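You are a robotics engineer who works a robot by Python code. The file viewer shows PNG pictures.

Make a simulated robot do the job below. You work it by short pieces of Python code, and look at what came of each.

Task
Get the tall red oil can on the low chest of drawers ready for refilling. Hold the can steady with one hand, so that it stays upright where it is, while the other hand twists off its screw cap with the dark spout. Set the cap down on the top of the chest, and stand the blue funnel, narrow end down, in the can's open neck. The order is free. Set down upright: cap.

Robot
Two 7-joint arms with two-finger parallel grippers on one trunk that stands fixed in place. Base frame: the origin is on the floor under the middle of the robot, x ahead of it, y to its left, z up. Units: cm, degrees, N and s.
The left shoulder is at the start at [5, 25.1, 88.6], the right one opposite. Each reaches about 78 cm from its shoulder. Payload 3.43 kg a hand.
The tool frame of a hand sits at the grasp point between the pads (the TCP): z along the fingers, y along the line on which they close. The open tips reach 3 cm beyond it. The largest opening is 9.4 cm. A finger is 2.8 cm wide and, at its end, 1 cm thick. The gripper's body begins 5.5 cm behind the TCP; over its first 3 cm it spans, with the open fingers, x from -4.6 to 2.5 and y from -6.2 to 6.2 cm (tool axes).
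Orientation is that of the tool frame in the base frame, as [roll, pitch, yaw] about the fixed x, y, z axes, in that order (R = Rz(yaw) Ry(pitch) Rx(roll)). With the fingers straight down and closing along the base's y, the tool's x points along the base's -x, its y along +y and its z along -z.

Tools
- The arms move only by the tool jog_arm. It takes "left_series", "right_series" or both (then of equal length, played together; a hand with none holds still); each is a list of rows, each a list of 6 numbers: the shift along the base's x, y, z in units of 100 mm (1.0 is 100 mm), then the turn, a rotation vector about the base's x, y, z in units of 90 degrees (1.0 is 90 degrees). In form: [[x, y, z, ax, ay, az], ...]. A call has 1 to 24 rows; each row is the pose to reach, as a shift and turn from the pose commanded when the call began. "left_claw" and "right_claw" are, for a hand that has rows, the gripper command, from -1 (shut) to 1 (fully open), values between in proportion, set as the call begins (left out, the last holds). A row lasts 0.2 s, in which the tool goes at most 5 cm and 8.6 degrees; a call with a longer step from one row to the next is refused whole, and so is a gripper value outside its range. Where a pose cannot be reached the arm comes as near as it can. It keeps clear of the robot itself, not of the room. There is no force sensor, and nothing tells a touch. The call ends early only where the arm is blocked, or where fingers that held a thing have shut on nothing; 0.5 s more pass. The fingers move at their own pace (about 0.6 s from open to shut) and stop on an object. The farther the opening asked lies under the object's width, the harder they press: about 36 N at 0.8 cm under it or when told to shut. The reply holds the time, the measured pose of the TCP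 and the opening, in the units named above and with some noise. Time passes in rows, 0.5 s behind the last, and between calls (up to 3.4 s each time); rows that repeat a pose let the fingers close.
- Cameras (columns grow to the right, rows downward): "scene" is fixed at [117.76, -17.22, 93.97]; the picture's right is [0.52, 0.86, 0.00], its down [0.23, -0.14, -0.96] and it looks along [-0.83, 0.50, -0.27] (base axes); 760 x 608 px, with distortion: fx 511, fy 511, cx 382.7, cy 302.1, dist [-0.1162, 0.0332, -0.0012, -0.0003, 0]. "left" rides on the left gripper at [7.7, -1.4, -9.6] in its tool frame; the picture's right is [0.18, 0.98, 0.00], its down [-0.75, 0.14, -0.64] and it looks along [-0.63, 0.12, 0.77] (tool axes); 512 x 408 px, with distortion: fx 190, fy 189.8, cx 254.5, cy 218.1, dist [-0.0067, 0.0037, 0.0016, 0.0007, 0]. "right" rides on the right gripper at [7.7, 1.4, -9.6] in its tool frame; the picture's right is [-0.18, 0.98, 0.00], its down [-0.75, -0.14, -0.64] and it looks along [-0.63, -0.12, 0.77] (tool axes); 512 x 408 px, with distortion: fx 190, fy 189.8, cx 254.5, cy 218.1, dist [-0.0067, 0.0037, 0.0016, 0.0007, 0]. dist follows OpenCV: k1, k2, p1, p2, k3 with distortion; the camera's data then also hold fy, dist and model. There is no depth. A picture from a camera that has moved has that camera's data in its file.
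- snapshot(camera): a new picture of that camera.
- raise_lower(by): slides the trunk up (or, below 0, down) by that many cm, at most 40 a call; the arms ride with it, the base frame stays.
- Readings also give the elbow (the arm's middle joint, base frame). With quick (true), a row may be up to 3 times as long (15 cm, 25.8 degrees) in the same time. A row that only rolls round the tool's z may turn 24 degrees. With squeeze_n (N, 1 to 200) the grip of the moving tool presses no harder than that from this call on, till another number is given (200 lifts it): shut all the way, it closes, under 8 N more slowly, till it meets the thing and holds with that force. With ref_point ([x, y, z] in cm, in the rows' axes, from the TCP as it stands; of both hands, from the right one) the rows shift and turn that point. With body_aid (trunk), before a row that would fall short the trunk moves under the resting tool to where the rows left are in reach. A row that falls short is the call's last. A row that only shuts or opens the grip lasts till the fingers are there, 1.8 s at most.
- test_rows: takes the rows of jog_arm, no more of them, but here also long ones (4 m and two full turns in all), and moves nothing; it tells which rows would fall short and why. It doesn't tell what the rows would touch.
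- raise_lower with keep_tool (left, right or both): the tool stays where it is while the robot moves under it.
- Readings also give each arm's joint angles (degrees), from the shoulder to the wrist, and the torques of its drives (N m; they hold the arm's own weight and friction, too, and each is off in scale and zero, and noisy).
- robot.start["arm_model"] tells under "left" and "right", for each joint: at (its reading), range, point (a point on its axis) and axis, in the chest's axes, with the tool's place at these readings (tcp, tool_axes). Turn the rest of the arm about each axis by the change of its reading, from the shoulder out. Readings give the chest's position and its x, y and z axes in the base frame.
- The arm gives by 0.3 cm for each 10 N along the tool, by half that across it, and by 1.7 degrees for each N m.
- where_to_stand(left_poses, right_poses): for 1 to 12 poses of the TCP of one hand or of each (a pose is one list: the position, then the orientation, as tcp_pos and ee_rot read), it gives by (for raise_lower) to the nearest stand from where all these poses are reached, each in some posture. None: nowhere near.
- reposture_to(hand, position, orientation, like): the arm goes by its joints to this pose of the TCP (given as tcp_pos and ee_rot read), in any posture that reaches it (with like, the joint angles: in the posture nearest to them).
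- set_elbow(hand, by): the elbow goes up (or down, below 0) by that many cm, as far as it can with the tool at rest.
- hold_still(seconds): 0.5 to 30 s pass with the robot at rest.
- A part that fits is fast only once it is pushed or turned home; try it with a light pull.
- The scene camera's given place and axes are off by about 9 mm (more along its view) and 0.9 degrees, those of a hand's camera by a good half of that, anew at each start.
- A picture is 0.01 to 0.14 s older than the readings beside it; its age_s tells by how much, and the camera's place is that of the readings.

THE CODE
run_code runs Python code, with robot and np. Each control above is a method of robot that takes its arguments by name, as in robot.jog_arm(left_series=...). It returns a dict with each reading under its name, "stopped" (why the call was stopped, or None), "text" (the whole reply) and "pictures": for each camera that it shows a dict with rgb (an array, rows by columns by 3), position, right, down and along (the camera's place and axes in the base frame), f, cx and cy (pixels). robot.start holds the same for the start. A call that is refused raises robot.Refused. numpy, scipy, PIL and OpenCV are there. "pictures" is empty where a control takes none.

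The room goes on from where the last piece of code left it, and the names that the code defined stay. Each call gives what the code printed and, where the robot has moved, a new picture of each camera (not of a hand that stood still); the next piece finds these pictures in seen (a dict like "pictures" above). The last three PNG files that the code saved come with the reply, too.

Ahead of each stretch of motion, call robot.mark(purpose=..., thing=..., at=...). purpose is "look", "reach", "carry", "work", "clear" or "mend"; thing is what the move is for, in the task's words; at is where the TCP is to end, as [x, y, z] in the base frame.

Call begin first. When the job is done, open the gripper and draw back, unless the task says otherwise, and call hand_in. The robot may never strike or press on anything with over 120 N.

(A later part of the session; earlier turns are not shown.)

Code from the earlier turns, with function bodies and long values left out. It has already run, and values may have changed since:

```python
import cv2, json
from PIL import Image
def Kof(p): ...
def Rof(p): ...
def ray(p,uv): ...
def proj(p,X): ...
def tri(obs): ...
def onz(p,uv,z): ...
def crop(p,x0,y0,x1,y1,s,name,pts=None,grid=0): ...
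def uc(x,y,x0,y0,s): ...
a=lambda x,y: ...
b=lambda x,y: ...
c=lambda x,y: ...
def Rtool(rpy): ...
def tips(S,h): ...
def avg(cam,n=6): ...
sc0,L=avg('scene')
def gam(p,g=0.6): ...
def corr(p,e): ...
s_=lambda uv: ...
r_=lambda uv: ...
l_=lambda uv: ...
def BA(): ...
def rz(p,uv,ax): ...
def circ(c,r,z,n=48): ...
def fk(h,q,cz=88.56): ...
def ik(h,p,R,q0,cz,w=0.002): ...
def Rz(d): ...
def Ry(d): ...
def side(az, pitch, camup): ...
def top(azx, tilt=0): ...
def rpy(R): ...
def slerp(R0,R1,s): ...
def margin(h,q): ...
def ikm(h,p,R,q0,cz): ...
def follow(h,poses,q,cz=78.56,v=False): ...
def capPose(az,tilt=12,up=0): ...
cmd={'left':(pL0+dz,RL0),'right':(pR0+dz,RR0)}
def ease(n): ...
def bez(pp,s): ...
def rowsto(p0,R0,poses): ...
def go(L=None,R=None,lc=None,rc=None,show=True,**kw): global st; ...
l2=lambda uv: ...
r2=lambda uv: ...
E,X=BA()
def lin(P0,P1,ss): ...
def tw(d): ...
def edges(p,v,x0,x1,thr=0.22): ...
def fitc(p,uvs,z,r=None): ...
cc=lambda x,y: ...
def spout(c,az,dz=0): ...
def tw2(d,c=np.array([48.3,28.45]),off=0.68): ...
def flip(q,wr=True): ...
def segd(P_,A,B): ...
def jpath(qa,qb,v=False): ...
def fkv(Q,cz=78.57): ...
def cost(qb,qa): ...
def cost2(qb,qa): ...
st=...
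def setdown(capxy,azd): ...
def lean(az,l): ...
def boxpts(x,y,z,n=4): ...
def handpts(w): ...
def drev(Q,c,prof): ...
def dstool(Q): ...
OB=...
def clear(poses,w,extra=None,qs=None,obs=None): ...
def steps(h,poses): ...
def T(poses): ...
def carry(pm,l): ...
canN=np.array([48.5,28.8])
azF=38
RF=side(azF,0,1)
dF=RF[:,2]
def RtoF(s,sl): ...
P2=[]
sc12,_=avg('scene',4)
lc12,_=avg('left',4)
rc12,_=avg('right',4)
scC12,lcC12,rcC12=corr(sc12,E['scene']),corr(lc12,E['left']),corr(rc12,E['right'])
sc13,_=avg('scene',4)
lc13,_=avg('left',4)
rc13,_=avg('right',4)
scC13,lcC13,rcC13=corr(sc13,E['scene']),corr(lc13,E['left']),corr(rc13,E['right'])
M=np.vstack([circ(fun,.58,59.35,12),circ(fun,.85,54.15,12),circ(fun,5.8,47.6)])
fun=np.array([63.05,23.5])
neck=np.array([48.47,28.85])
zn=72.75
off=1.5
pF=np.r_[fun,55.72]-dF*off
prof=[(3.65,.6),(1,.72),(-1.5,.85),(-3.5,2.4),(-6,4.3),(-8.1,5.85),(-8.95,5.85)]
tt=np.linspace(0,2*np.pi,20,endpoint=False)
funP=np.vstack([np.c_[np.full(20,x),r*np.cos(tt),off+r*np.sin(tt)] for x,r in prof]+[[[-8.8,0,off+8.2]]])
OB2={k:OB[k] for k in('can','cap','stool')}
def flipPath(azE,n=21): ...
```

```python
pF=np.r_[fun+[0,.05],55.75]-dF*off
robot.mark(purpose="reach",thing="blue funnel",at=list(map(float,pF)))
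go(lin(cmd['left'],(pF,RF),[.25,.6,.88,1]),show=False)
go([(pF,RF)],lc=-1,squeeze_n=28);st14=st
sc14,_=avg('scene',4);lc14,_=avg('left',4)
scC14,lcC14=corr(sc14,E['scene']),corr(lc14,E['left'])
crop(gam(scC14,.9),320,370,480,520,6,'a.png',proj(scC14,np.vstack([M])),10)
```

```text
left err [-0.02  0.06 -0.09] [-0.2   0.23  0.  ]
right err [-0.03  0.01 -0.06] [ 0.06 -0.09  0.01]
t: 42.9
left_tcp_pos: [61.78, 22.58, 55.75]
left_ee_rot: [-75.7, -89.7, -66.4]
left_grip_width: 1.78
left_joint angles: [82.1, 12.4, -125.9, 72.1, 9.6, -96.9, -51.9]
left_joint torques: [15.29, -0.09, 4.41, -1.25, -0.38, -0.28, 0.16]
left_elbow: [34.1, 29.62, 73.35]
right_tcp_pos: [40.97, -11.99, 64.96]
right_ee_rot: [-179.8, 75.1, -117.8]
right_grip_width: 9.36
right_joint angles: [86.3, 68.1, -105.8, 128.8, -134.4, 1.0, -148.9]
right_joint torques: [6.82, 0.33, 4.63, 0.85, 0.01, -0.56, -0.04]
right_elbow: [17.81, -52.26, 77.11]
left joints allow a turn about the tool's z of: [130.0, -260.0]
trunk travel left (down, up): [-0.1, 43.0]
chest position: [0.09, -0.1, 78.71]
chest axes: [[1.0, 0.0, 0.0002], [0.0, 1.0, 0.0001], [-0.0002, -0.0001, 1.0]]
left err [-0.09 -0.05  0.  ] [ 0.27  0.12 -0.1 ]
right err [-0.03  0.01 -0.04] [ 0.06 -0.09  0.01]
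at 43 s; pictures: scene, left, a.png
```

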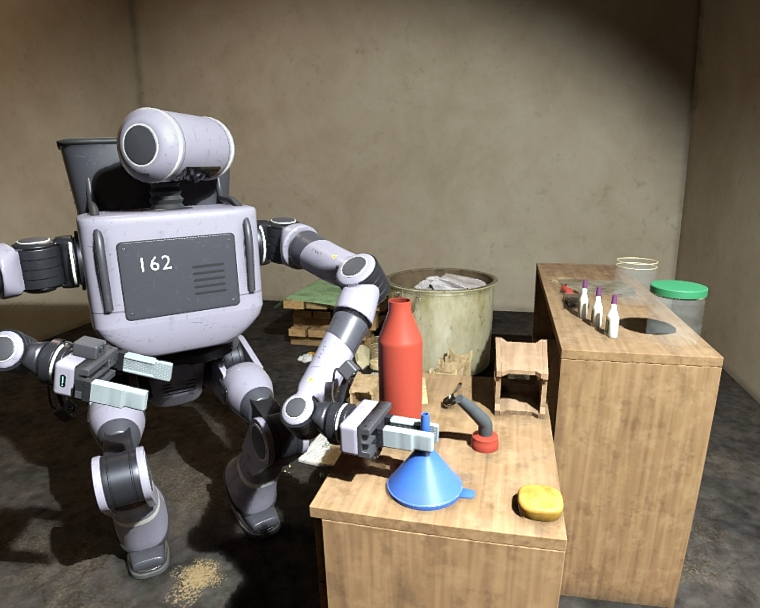

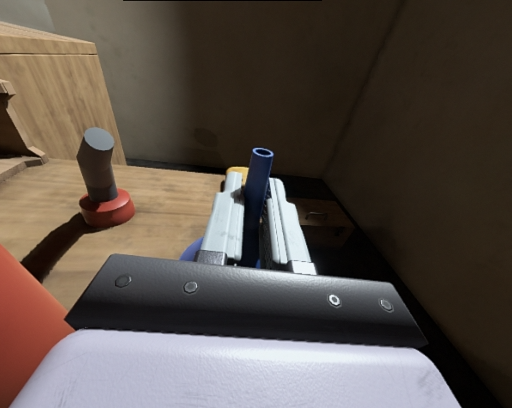

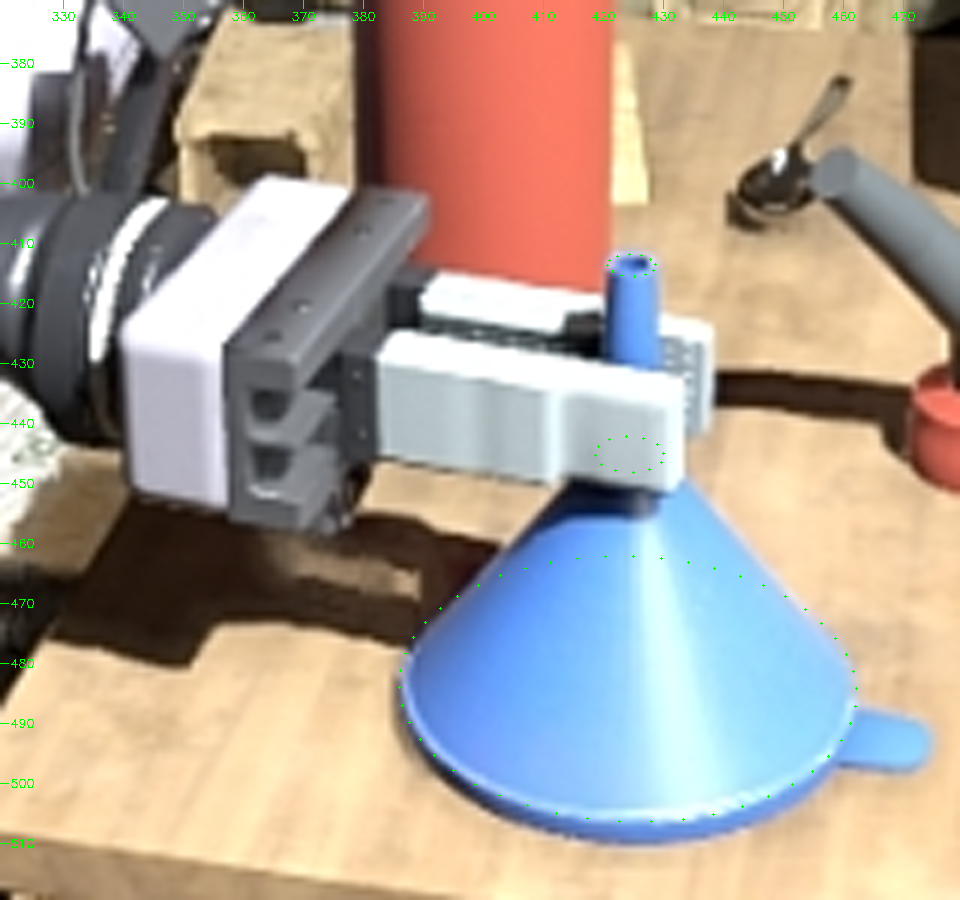

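```python
azE=37;RE=side(azE,0,0);pE=np.r_[neck,zn+3.7+1.8]-RE[:,2]*off
FP=[(pF+[0,0,z],RF) for z in(1,3.3)]
for i in range(1,23):
    s=i/22;p=bez([pF+[0,0,3.3],pF+[0,-2,23],pE-RE[:,2]*2+[4,-3,3],pE],s)
    r=(i-.5)/21 if i<22 else 1
    FP.append((p,side(azF+(azE-azF)*r,0,1)@Rz(-180*r)))
q=np.array(st['left_joint angles']);qs=[]
for p,R in FP:q,e=ikm('left',p,R,q,78.57);qs.append(q)
print(steps('left',FP),clear(FP[:-4],1.7,funP,qs,OB2),[round(float((p+funP@R.T)[:,2].min()),1) for p,R in FP[:6]])
t_=T(FP);print(t_);assert 'every row' in t_ and clear(FP[:-4],1.7,funP,qs,OB2)['can'][0]>1.8
robot.mark(purpose="carry",thing="blue funnel",at=list(map(float,pE-[0,0,3.8])))
go(FP);st15=st
sc15,_=avg('scene',4);lc15,_=avg('left',4);rc15,_=avg('right',4)
scC15,lcC15,rcC15=corr(sc15,E['scene']),corr(lc15,E['left']),corr(rc15,E['right'])
def held():return np.array(st['left_tcp_pos'])+funP@Rtool(st['left_ee_rot']).T
M=np.vstack([held()[[*range(0,20,2),*range(40,60,2),*range(120,141)]],circ(neck,1.9,zn)])
crop(gam(scC15,.9),320,190,470,340,6,'a.png',proj(scC15,M),10)
crop(gam(lcC15,.8),150,40,380,280,4,'c.png',proj(lcC15,M),20)
```

```text
(np.float64(2.59), np.float64(8.57)) {'can': (2.7, 4), 'cap': (6.4, 2), 'stool': (21.2, 0)} [47.8, 50.1, 52.3, 54.0, 55.7, 57.5]
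every row is in reach
t: 48.1
left_tcp_pos: [47.24, 28.0, 78.26]
left_ee_rot: [43.7, 90.0, 80.8]
left_grip_width: 1.78
left_joint angles: [37.0, 19.1, -32.4, 129.9, -44.5, -100.2, 38.8]
left_joint torques: [11.69, -0.18, 2.81, 2.43, -0.77, 0.7, 0.06]
left_elbow: [23.6, 33.93, 56.98]
right_tcp_pos: [40.98, -12.0, 64.92]
right_ee_rot: [-179.8, 75.1, -117.8]
right_grip_width: 9.36
right_joint angles: [86.4, 68.1, -105.9, 128.8, -134.4, 1.0, -148.9]
right_joint torques: [7.28, 0.48, 4.59, 0.99, 0.03, -0.56, -0.01]
right_elbow: [17.97, -52.33, 77.33]
left joints allow a turn about the tool's z of: [230.0, -60.0]
trunk travel left (down, up): [-0.1, 43.0]
chest position: [0.1, -0.1, 78.68]
chest axes: [[1.0, 0.0, 0.0], [0.0, 1.0, 0.0001], [0.0, -0.0001, 1.0]]
left err [-0.03  0.05  0.01] [0.  0.  0.1]
right err [-0.02  0.   -0.08] [ 0.06 -0.09  0.01]
at 48 s; pictures: scene, left, a.png, c.png
```

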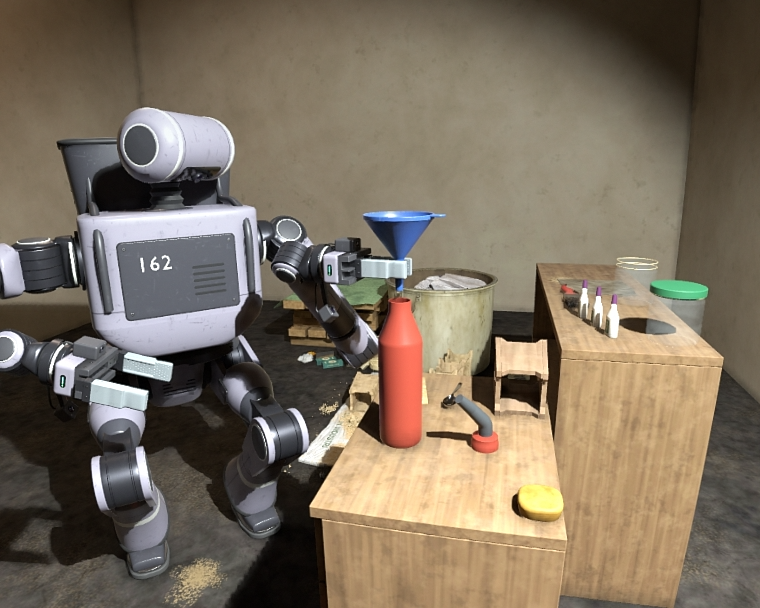

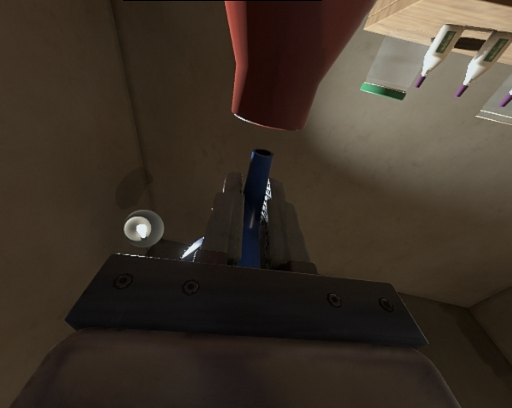

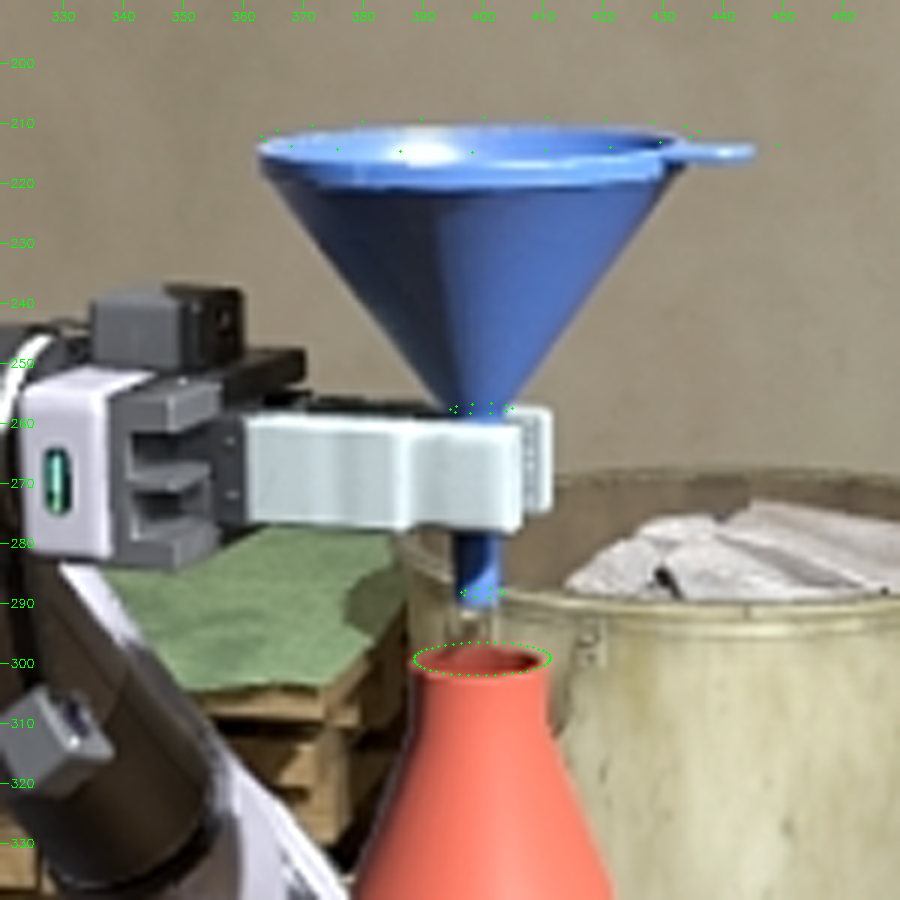

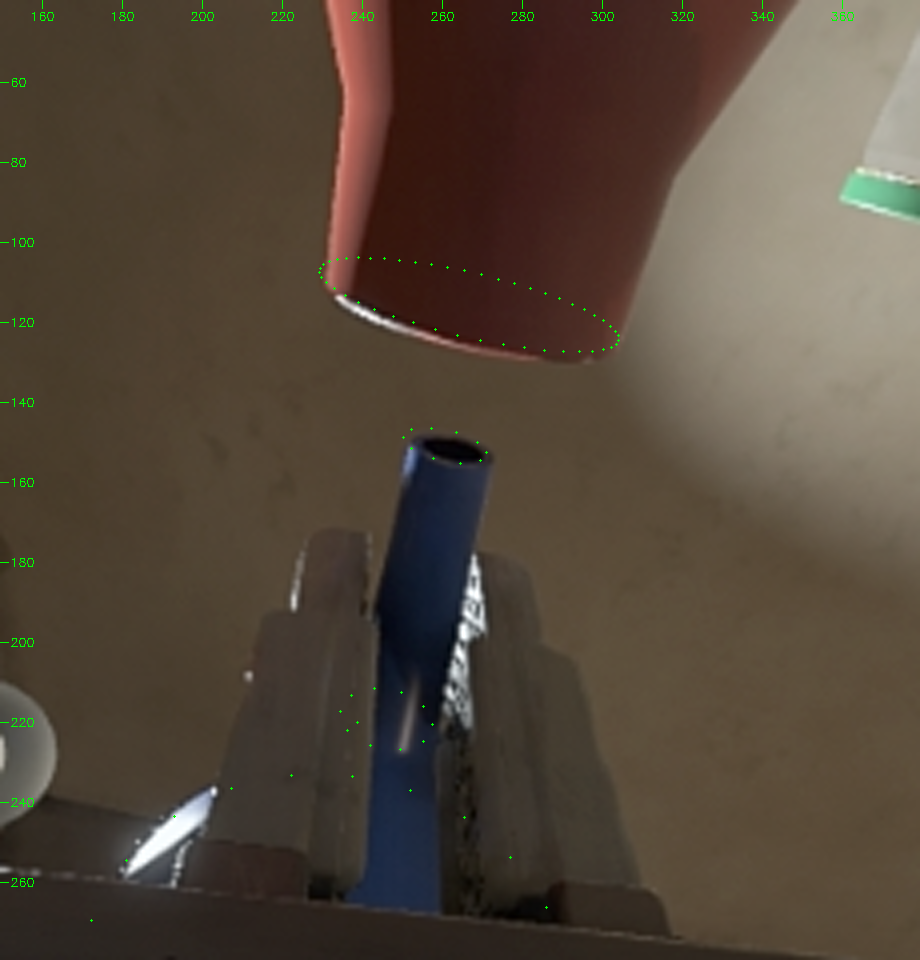

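```python
dE=RE[:,2];pI=pE-[0,0,3.7]-dE*.2
robot.mark(purpose="carry",thing="blue funnel",at=list(map(float,pI)))
go(lin((pE,RE),(pI,RE),[.2,.5,.78,.94,1]),show=False)
assert abs(st['left_tcp_pos'][2]-pI[2])<.25 and abs(st['left_grip_width']-1.78)<.1
sc16,_=avg('scene',2)
go([(pI,RE)],lc=0.36);st17=st
sc17,_=avg('scene',4);lc17,_=avg('left',4);rc17,_=avg('right',4)
Image.fromarray(np.hstack([cv2.resize(q['rgb'][210:340,345:460],None,fx=6,fy=6,interpolation=cv2.INTER_CUBIC) for q in(sc16,sc17)])).save('a.png')
crop(gam(lc17,.6),130,80,380,280,4,'c.png',None,20)
crop(gam(rc17,.7),260,130,380,240,6,'b.png',None,20)
```

```text
left err [-0.03  0.08 -0.03] [0.1  0.28 0.2 ]
right err [-0.02  0.01 -0.08] [ 0.06 -0.09  0.01]
t: 50.6
left_tcp_pos: [47.08, 27.9, 74.51]
left_ee_rot: [129.8, 89.7, 166.8]
left_grip_width: 6.4
left_joint angles: [30.6, 20.6, -34.0, 129.5, -47.6, -97.0, 44.5]
left_joint torques: [10.28, 0.39, 3.08, 3.15, -0.84, 0.74, 0.09]
left_elbow: [20.88, 34.68, 55.17]
right_tcp_pos: [40.98, -11.99, 64.92]
right_ee_rot: [-179.8, 75.1, -117.8]
right_grip_width: 9.36
right_joint angles: [86.4, 68.1, -105.9, 128.8, -134.4, 1.0, -148.9]
right_joint torques: [7.03, 0.34, 4.62, 0.95, 0.0, -0.56, -0.01]
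right_elbow: [17.97, -52.33, 77.33]
left joints allow a turn about the tool's z of: [240.0, -60.0]
trunk travel left (down, up): [-0.1, 43.0]
chest position: [0.1, -0.1, 78.68]
chest axes: [[1.0, 0.0, 0.0], [0.0, 1.0, 0.0], [0.0, 0.0, 1.0]]
left err [-0.03  0.07 -0.04] [ 0.07  0.29 -0.  ]
right err [-0.02  0.01 -0.08] [ 0.06 -0.09  0.01]
at 51 s; pictures: scene, left, a.png, c.png, b.png
```

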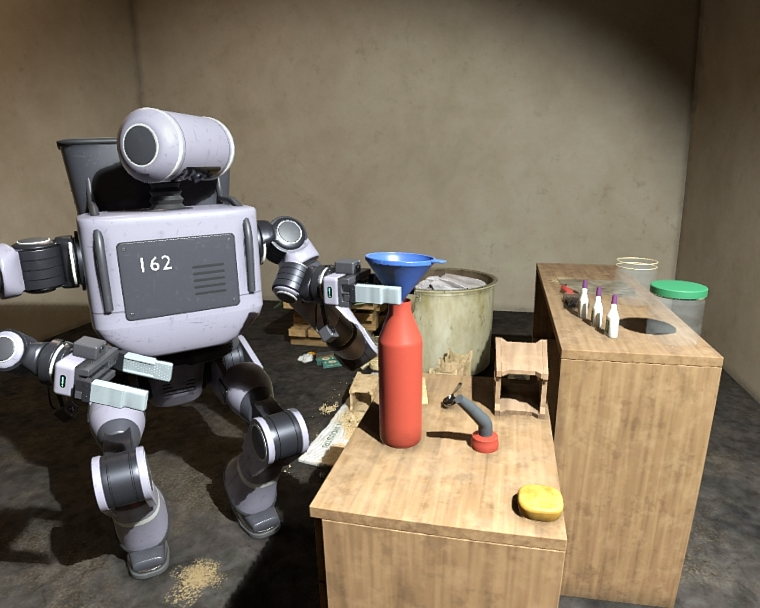

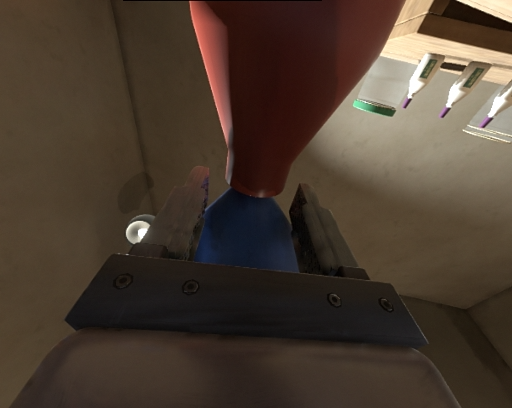

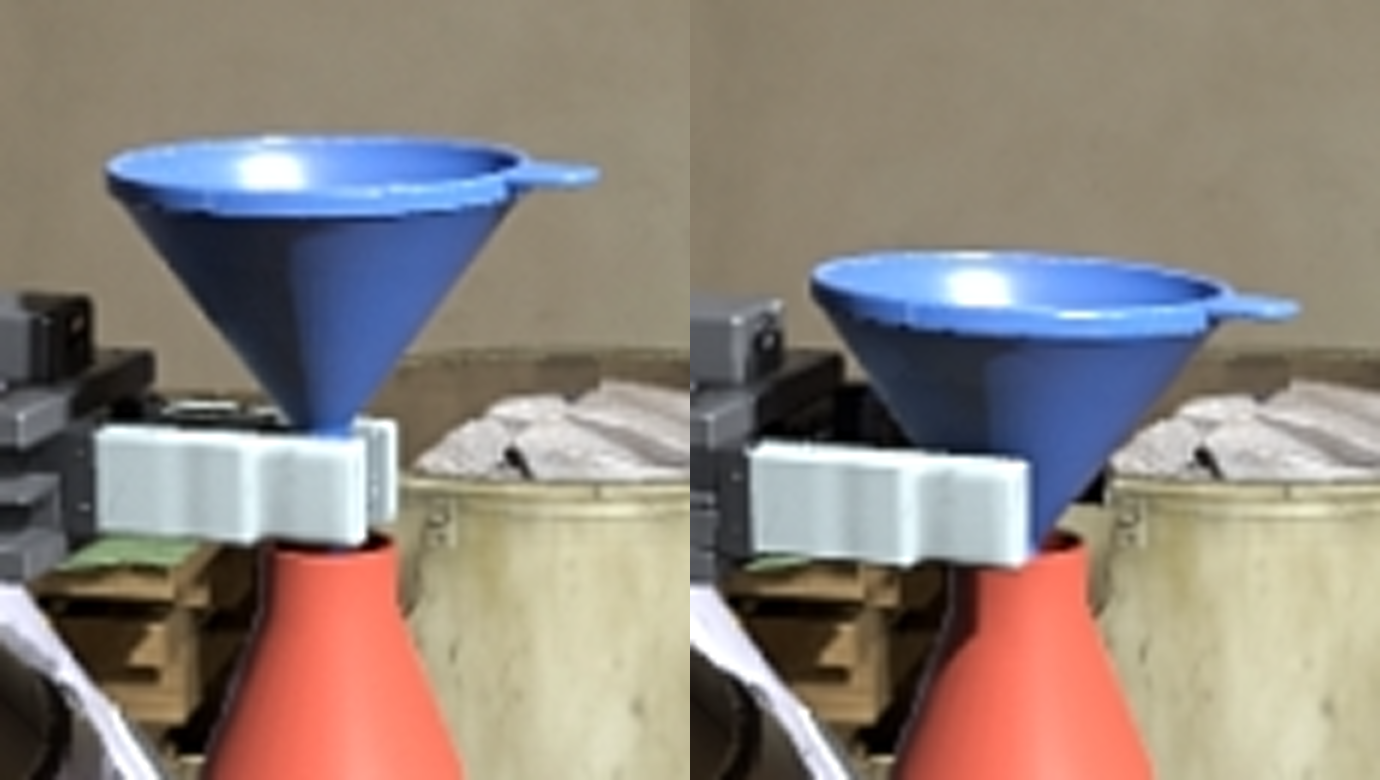

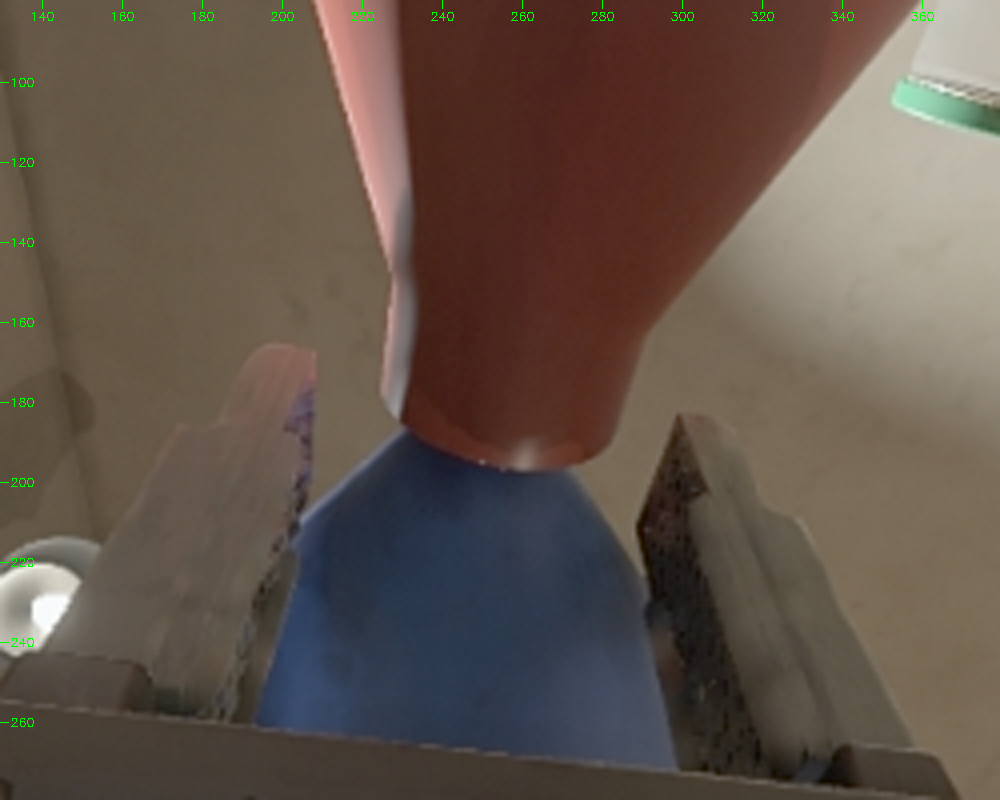

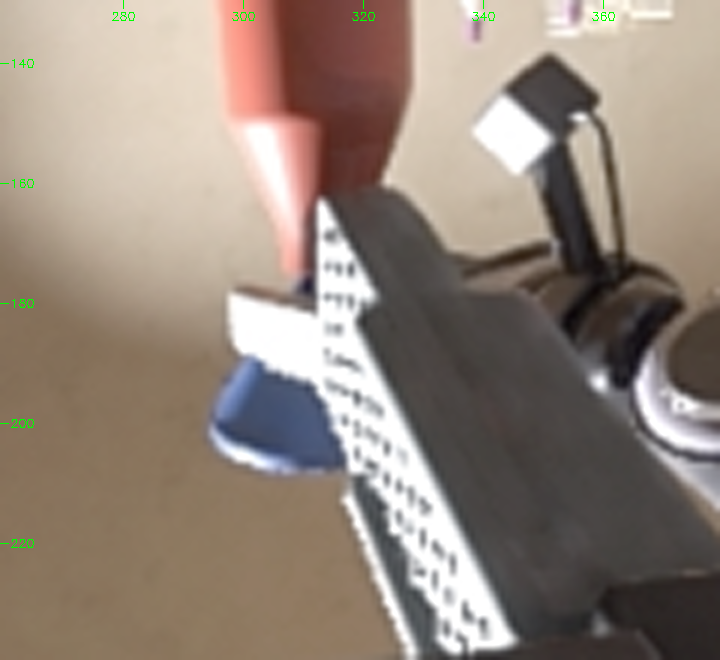

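```python
robot.mark(purpose="clear",thing="blue funnel",at=list(map(float,pI-dE*11)))
go([(pI,RE)],lc=1);st18=st
sc18,_=avg('scene',4);lc18,_=avg('left',4)
Image.fromarray(np.hstack([cv2.resize(q['rgb'][210:340,345:460],None,fx=6,fy=6,interpolation=cv2.INTER_CUBIC) for q in(sc17,sc18)])).save('a.png')
crop(gam(lc18,.6),130,80,380,280,4,'c.png',None,20)
for end,az in(([38.5,19,75],40),([39.5,17,75],42),([40,15,75],42),([42,14,75],40)):
    RP=[(bez([pI,pI-dE*8.5,end],s),side(azE+(az-azE)*max(0,(s-.3)/.7),0,0)) for s in ease(9)]
    print(end,T(RP),clear(RP,9.4,None,None,{'can':OB['can'],'f':lambda Q:drev(Q,neck,[(72.7,1.7),(78.1,5.85),(79,5.85)])}))
```

```text
t: 51.2
left_tcp_pos: [47.08, 27.9, 74.51]
left_ee_rot: [130.1, 89.9, 167.4]
left_grip_width: 9.38
left_joint angles: [30.6, 20.6, -34.0, 129.5, -47.6, -97.0, 44.5]
left_joint torques: [10.16, 0.54, 2.94, 2.94, -0.79, 0.68, 0.08]
left_elbow: [20.88, 34.68, 55.17]
right_tcp_pos: [40.98, -11.99, 64.92]
right_ee_rot: [-179.8, 75.1, -117.8]
right_grip_width: 9.36
right_joint angles: [86.4, 68.1, -105.9, 128.8, -134.4, 1.0, -148.9]
right_joint torques: [7.21, 0.33, 4.67, 0.96, 0.02, -0.56, 0.0]
right_elbow: [17.97, -52.33, 77.33]
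left joints allow a turn about the tool's z of: [240.0, -60.0]
trunk travel left (down, up): [-0.1, 43.0]
chest position: [0.1, -0.1, 78.68]
chest axes: [[1.0, 0.0, 0.0], [0.0, 1.0, 0.0], [0.0, 0.0, 1.0]]
left err [-0.03  0.07 -0.04] [0.02 0.1  0.3 ]
right err [-0.02  0.01 -0.08] [ 0.06 -0.09  0.01]
[38.5, 19, 75] every row is in reach {'can': (2.7, 0), 'f': (0.4, 0)}
[39.5, 17, 75] every row is in reach {'can': (2.7, 0), 'f': (0.4, 0)}
[40, 15, 75] left hand would fall short: row 9 (row 9: the arm would meet the robot's body; short by 0.6 cm and 0.0 degrees; the last pose is in reach wi {'can': (2.7, 0), 'f': (0.4, 0)}
[42, 14, 75] every row is in reach {'can': (2.7, 0), 'f': (0.4, 0)}
at 51 s; pictures: scene, left, a.png, c.png
```

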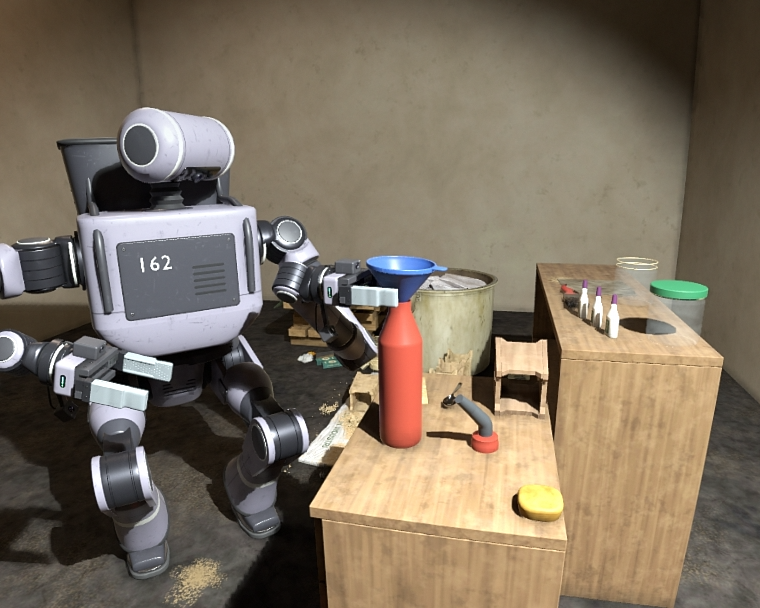

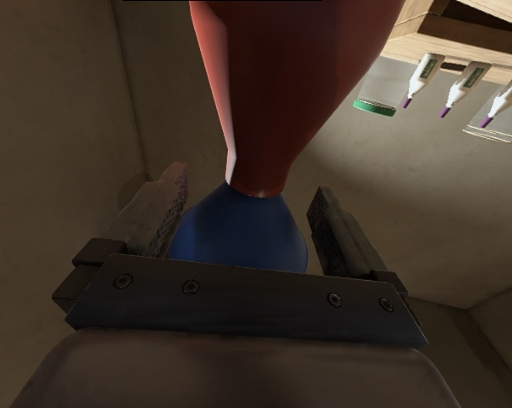

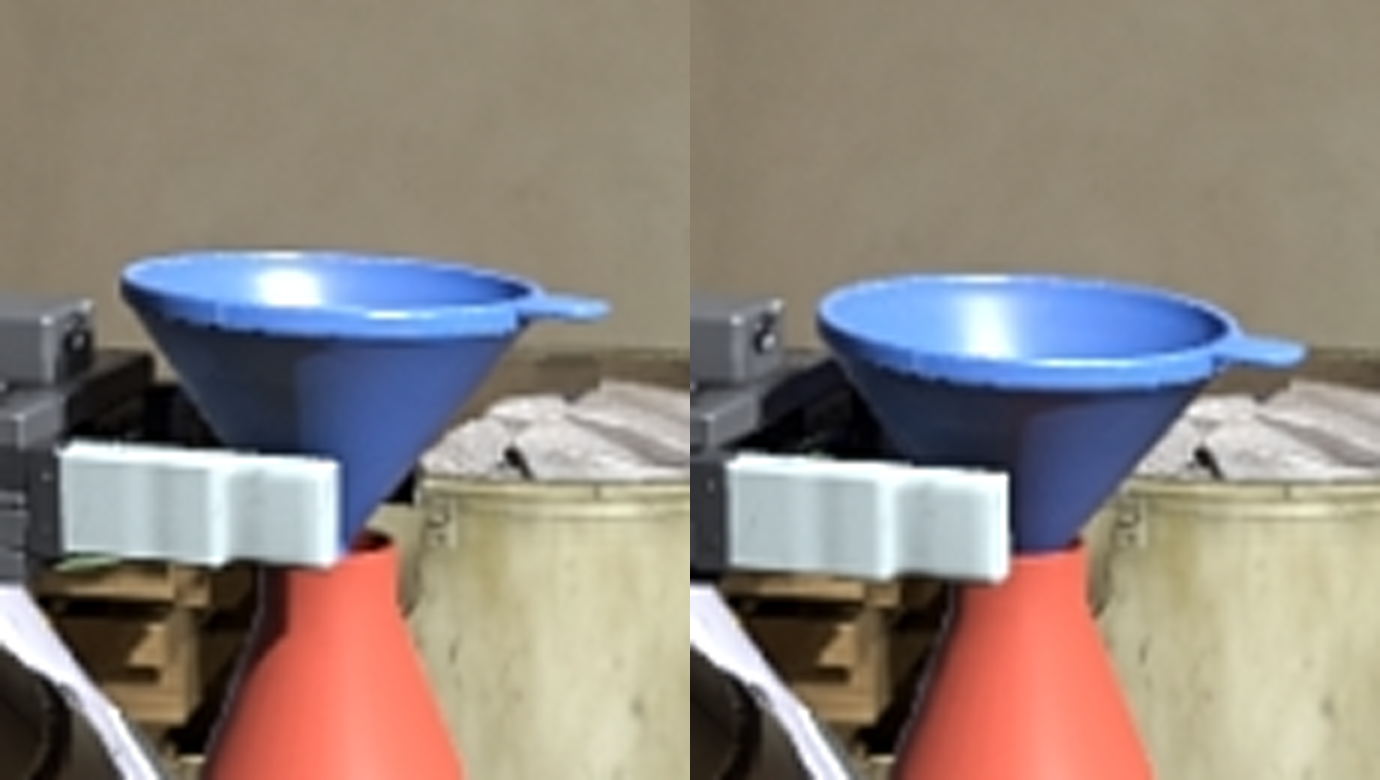

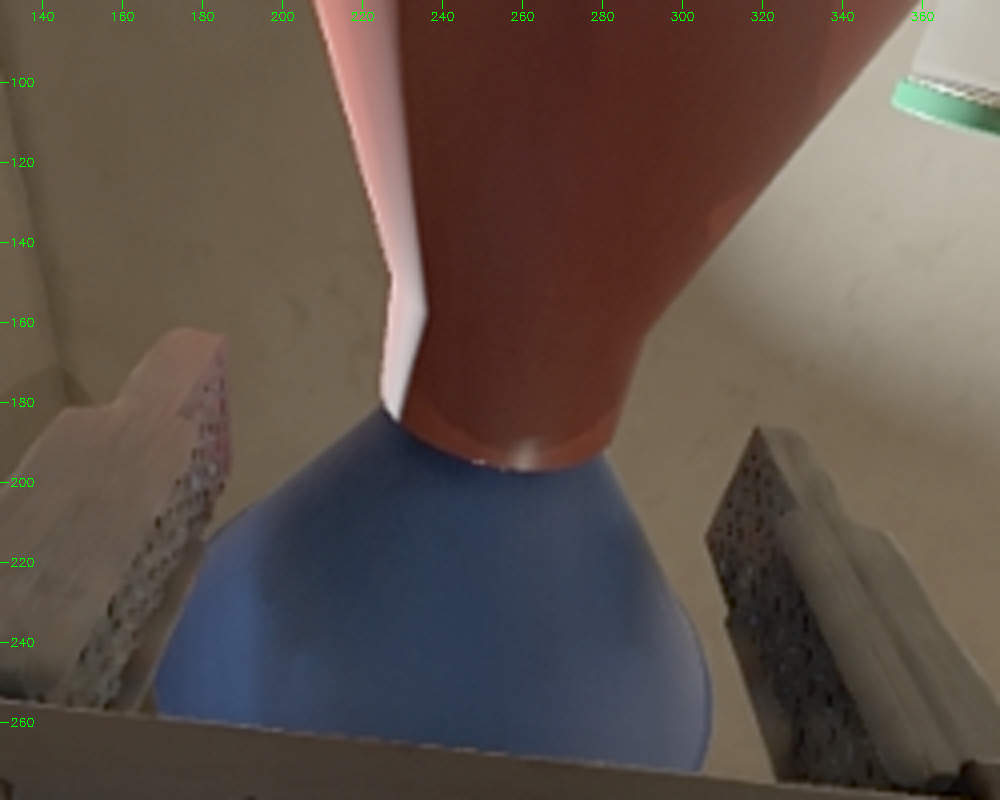

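```python
end=np.array([39.5,17.5,74.5]);az=41
RP=[(bez([pI,pI-dE*4.5-[0,0,1.6],pI-dE*9.5-[0,0,.5],end],s),side(azE+(az-azE)*max(0,(s-.3)/.7),0,0)) for s in ease(9)]
t_=T(RP);print(t_,[clear([p],9.4,None,None,{'f':lambda Q:drev(Q,neck,[(72.7,1.7),(78.1,5.85),(79,5.85)])})['f'][0] for p in RP]);assert 'every row' in t_
robot.mark(purpose="clear",thing="blue funnel",at=list(map(float,end)))
go(RP)
sc19,_=avg('scene',5);lc19,_=avg('left',4);rc19,_=avg('right',4)
scC19,lcC19=corr(sc19,E['scene']),corr(lc19,E['left'])
M=np.vstack([circ(neck,5.75,78.9),circ(neck,1.9,zn,16)])
Image.fromarray(np.hstack([cv2.resize(q['rgb'][235:540,340:580],None,fx=3,fy=3,interpolation=cv2.INTER_CUBIC) for q in(sc0,sc19)])).save('a.png')
crop(gam(scC19,.9),345,235,460,330,8,'b.png',proj(scC19,M),10)
crop(gam(lcC19,.6),180,40,420,260,4,'c.png',proj(lcC19,M),20)
```

```text
every row is in reach [0.6, 0.9, 1.5, 2.3, 3.2, 4.0, 4.8, 5.6, 6.0]
t: 53.5
left_tcp_pos: [39.35, 17.52, 74.55]
left_ee_rot: [-14.9, 89.9, 26.3]
left_grip_width: 9.38
left_joint angles: [33.3, 3.8, -55.2, 129.3, -74.0, -114.2, 36.2]
left_joint torques: [9.04, -3.1, 2.43, 2.86, -0.62, 0.84, 0.06]
left_elbow: [22.19, 25.4, 54.42]
right_tcp_pos: [40.98, -12.0, 64.92]
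right_ee_rot: [-179.8, 75.1, -117.8]
right_grip_width: 9.36
right_joint angles: [86.5, 68.1, -105.9, 128.8, -134.3, 1.0, -148.9]
right_joint torques: [7.36, 0.46, 4.62, 1.14, 0.03, -0.56, -0.01]
right_elbow: [17.97, -52.33, 77.33]
left joints allow a turn about the tool's z of: [200.0, 0.0]
trunk travel left (down, up): [-0.1, 43.0]
chest position: [0.1, -0.1, 78.66]
chest axes: [[1.0, 0.0, 0.0], [0.0, 1.0, 0.0], [0.0, 0.0, 1.0]]
left err [-0.15  0.02  0.05] [ 0.04 -0.09  0.2 ]
right err [-0.02  0.   -0.08] [ 0.06 -0.09  0.01]
at 53 s; pictures: scene, left, a.png, b.png, c.png
```

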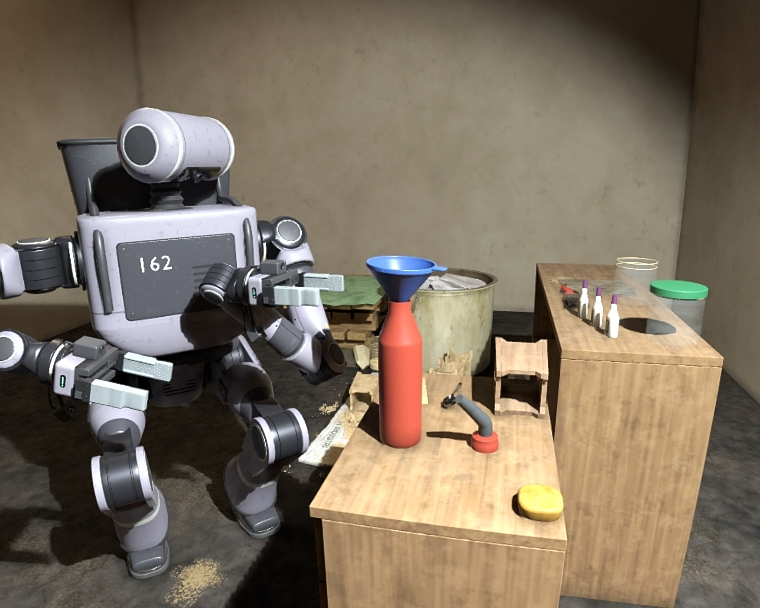

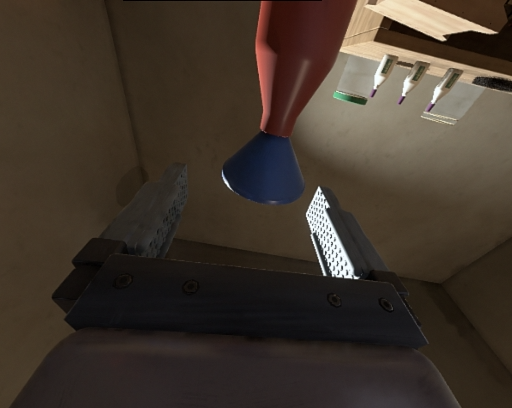

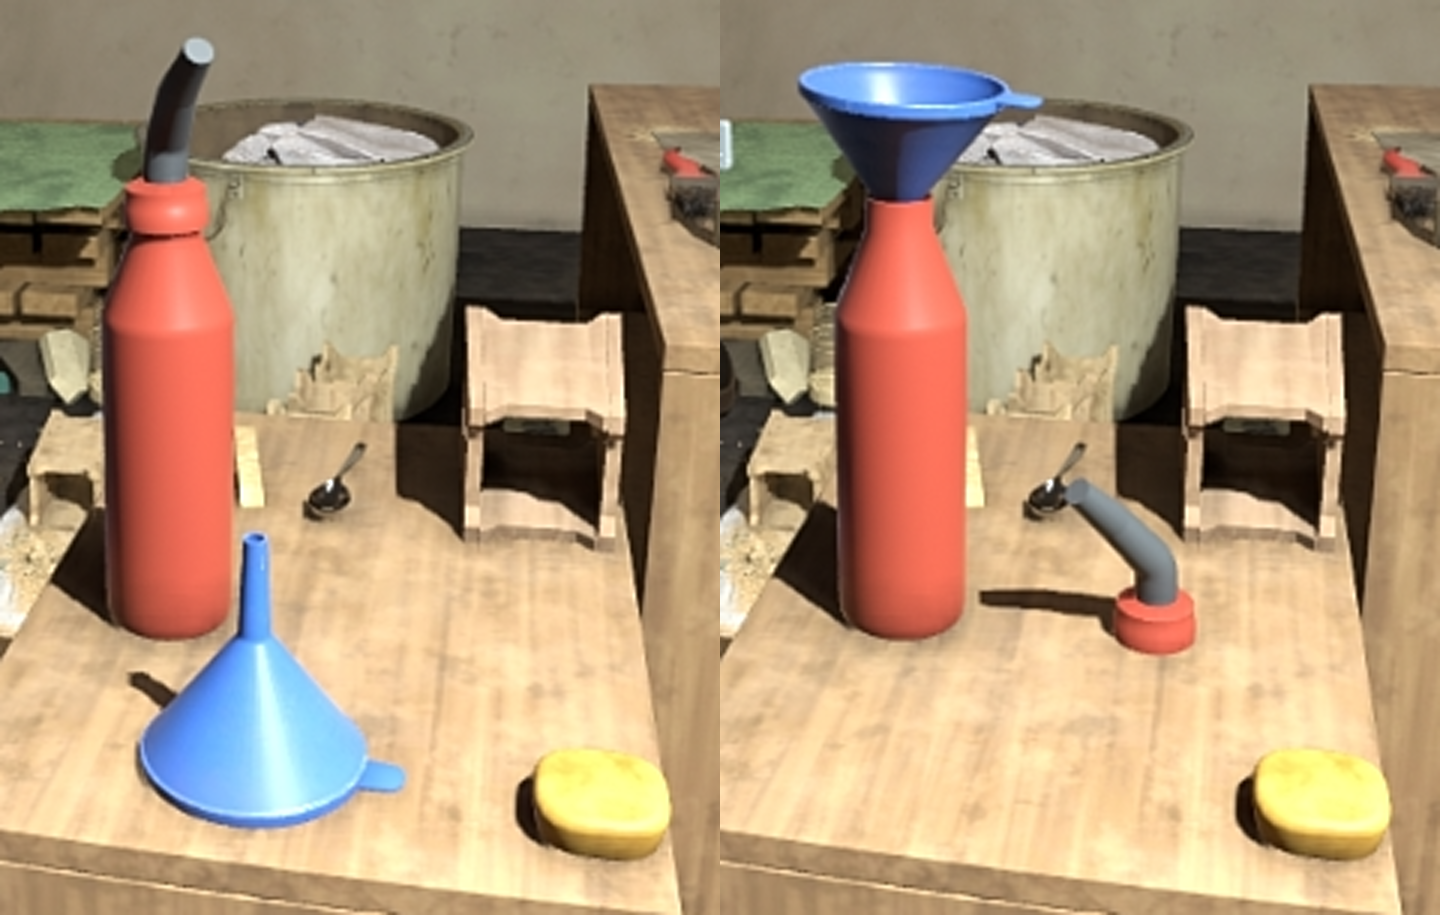

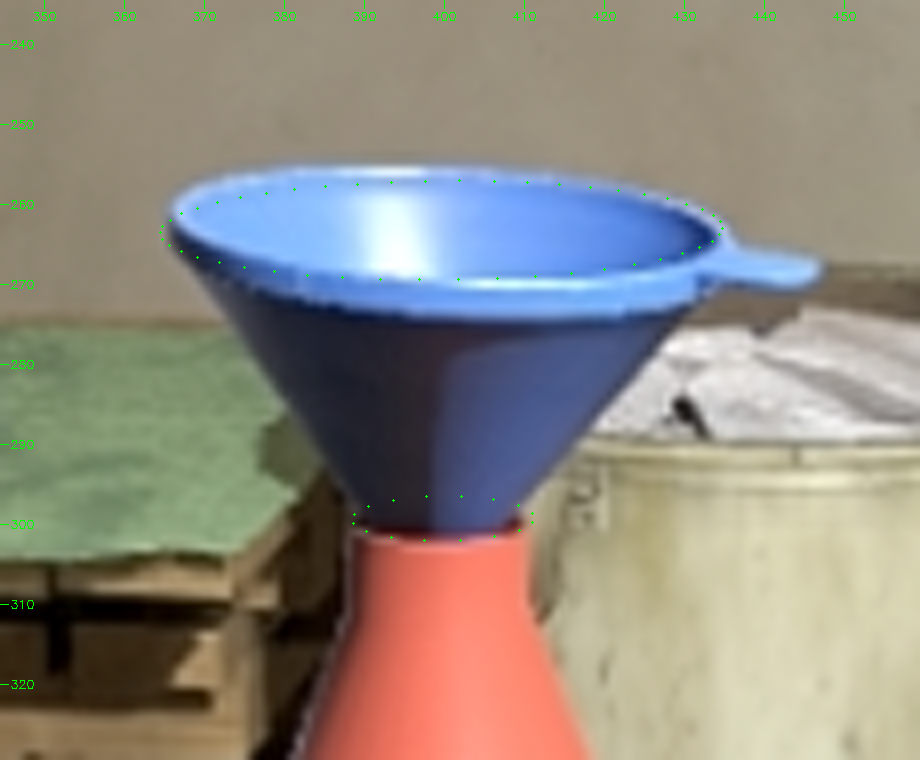

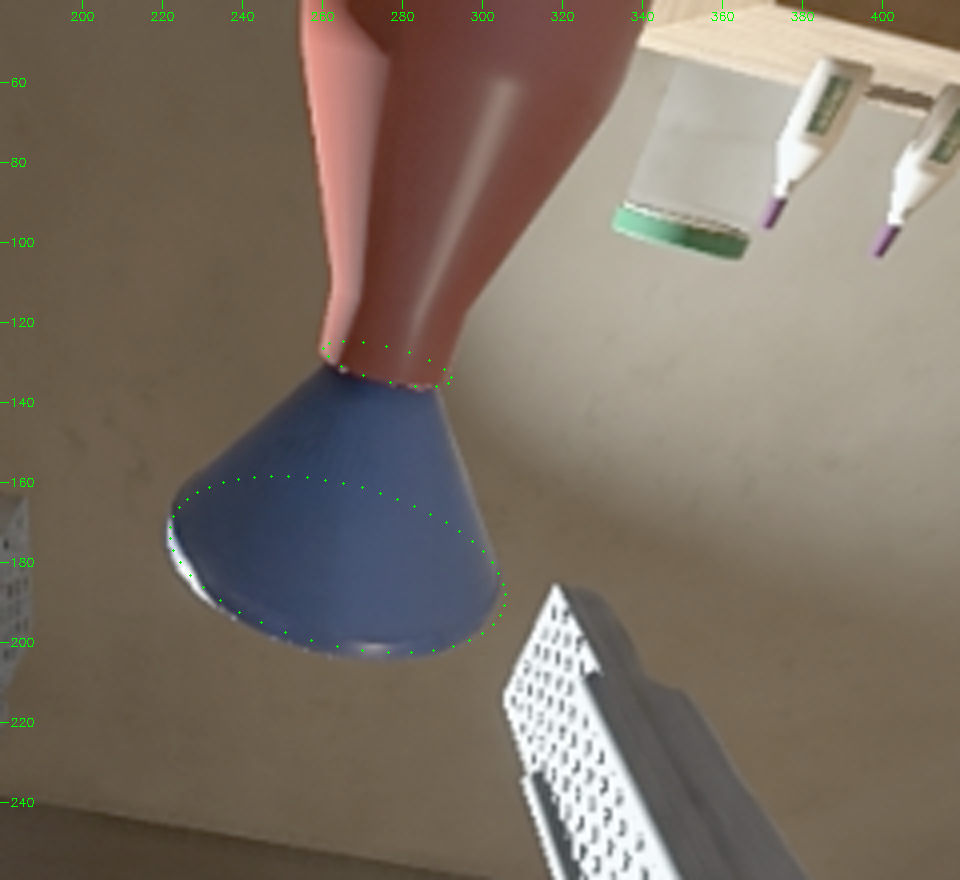

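Request:
hand_in()

```text
Handed in.
```

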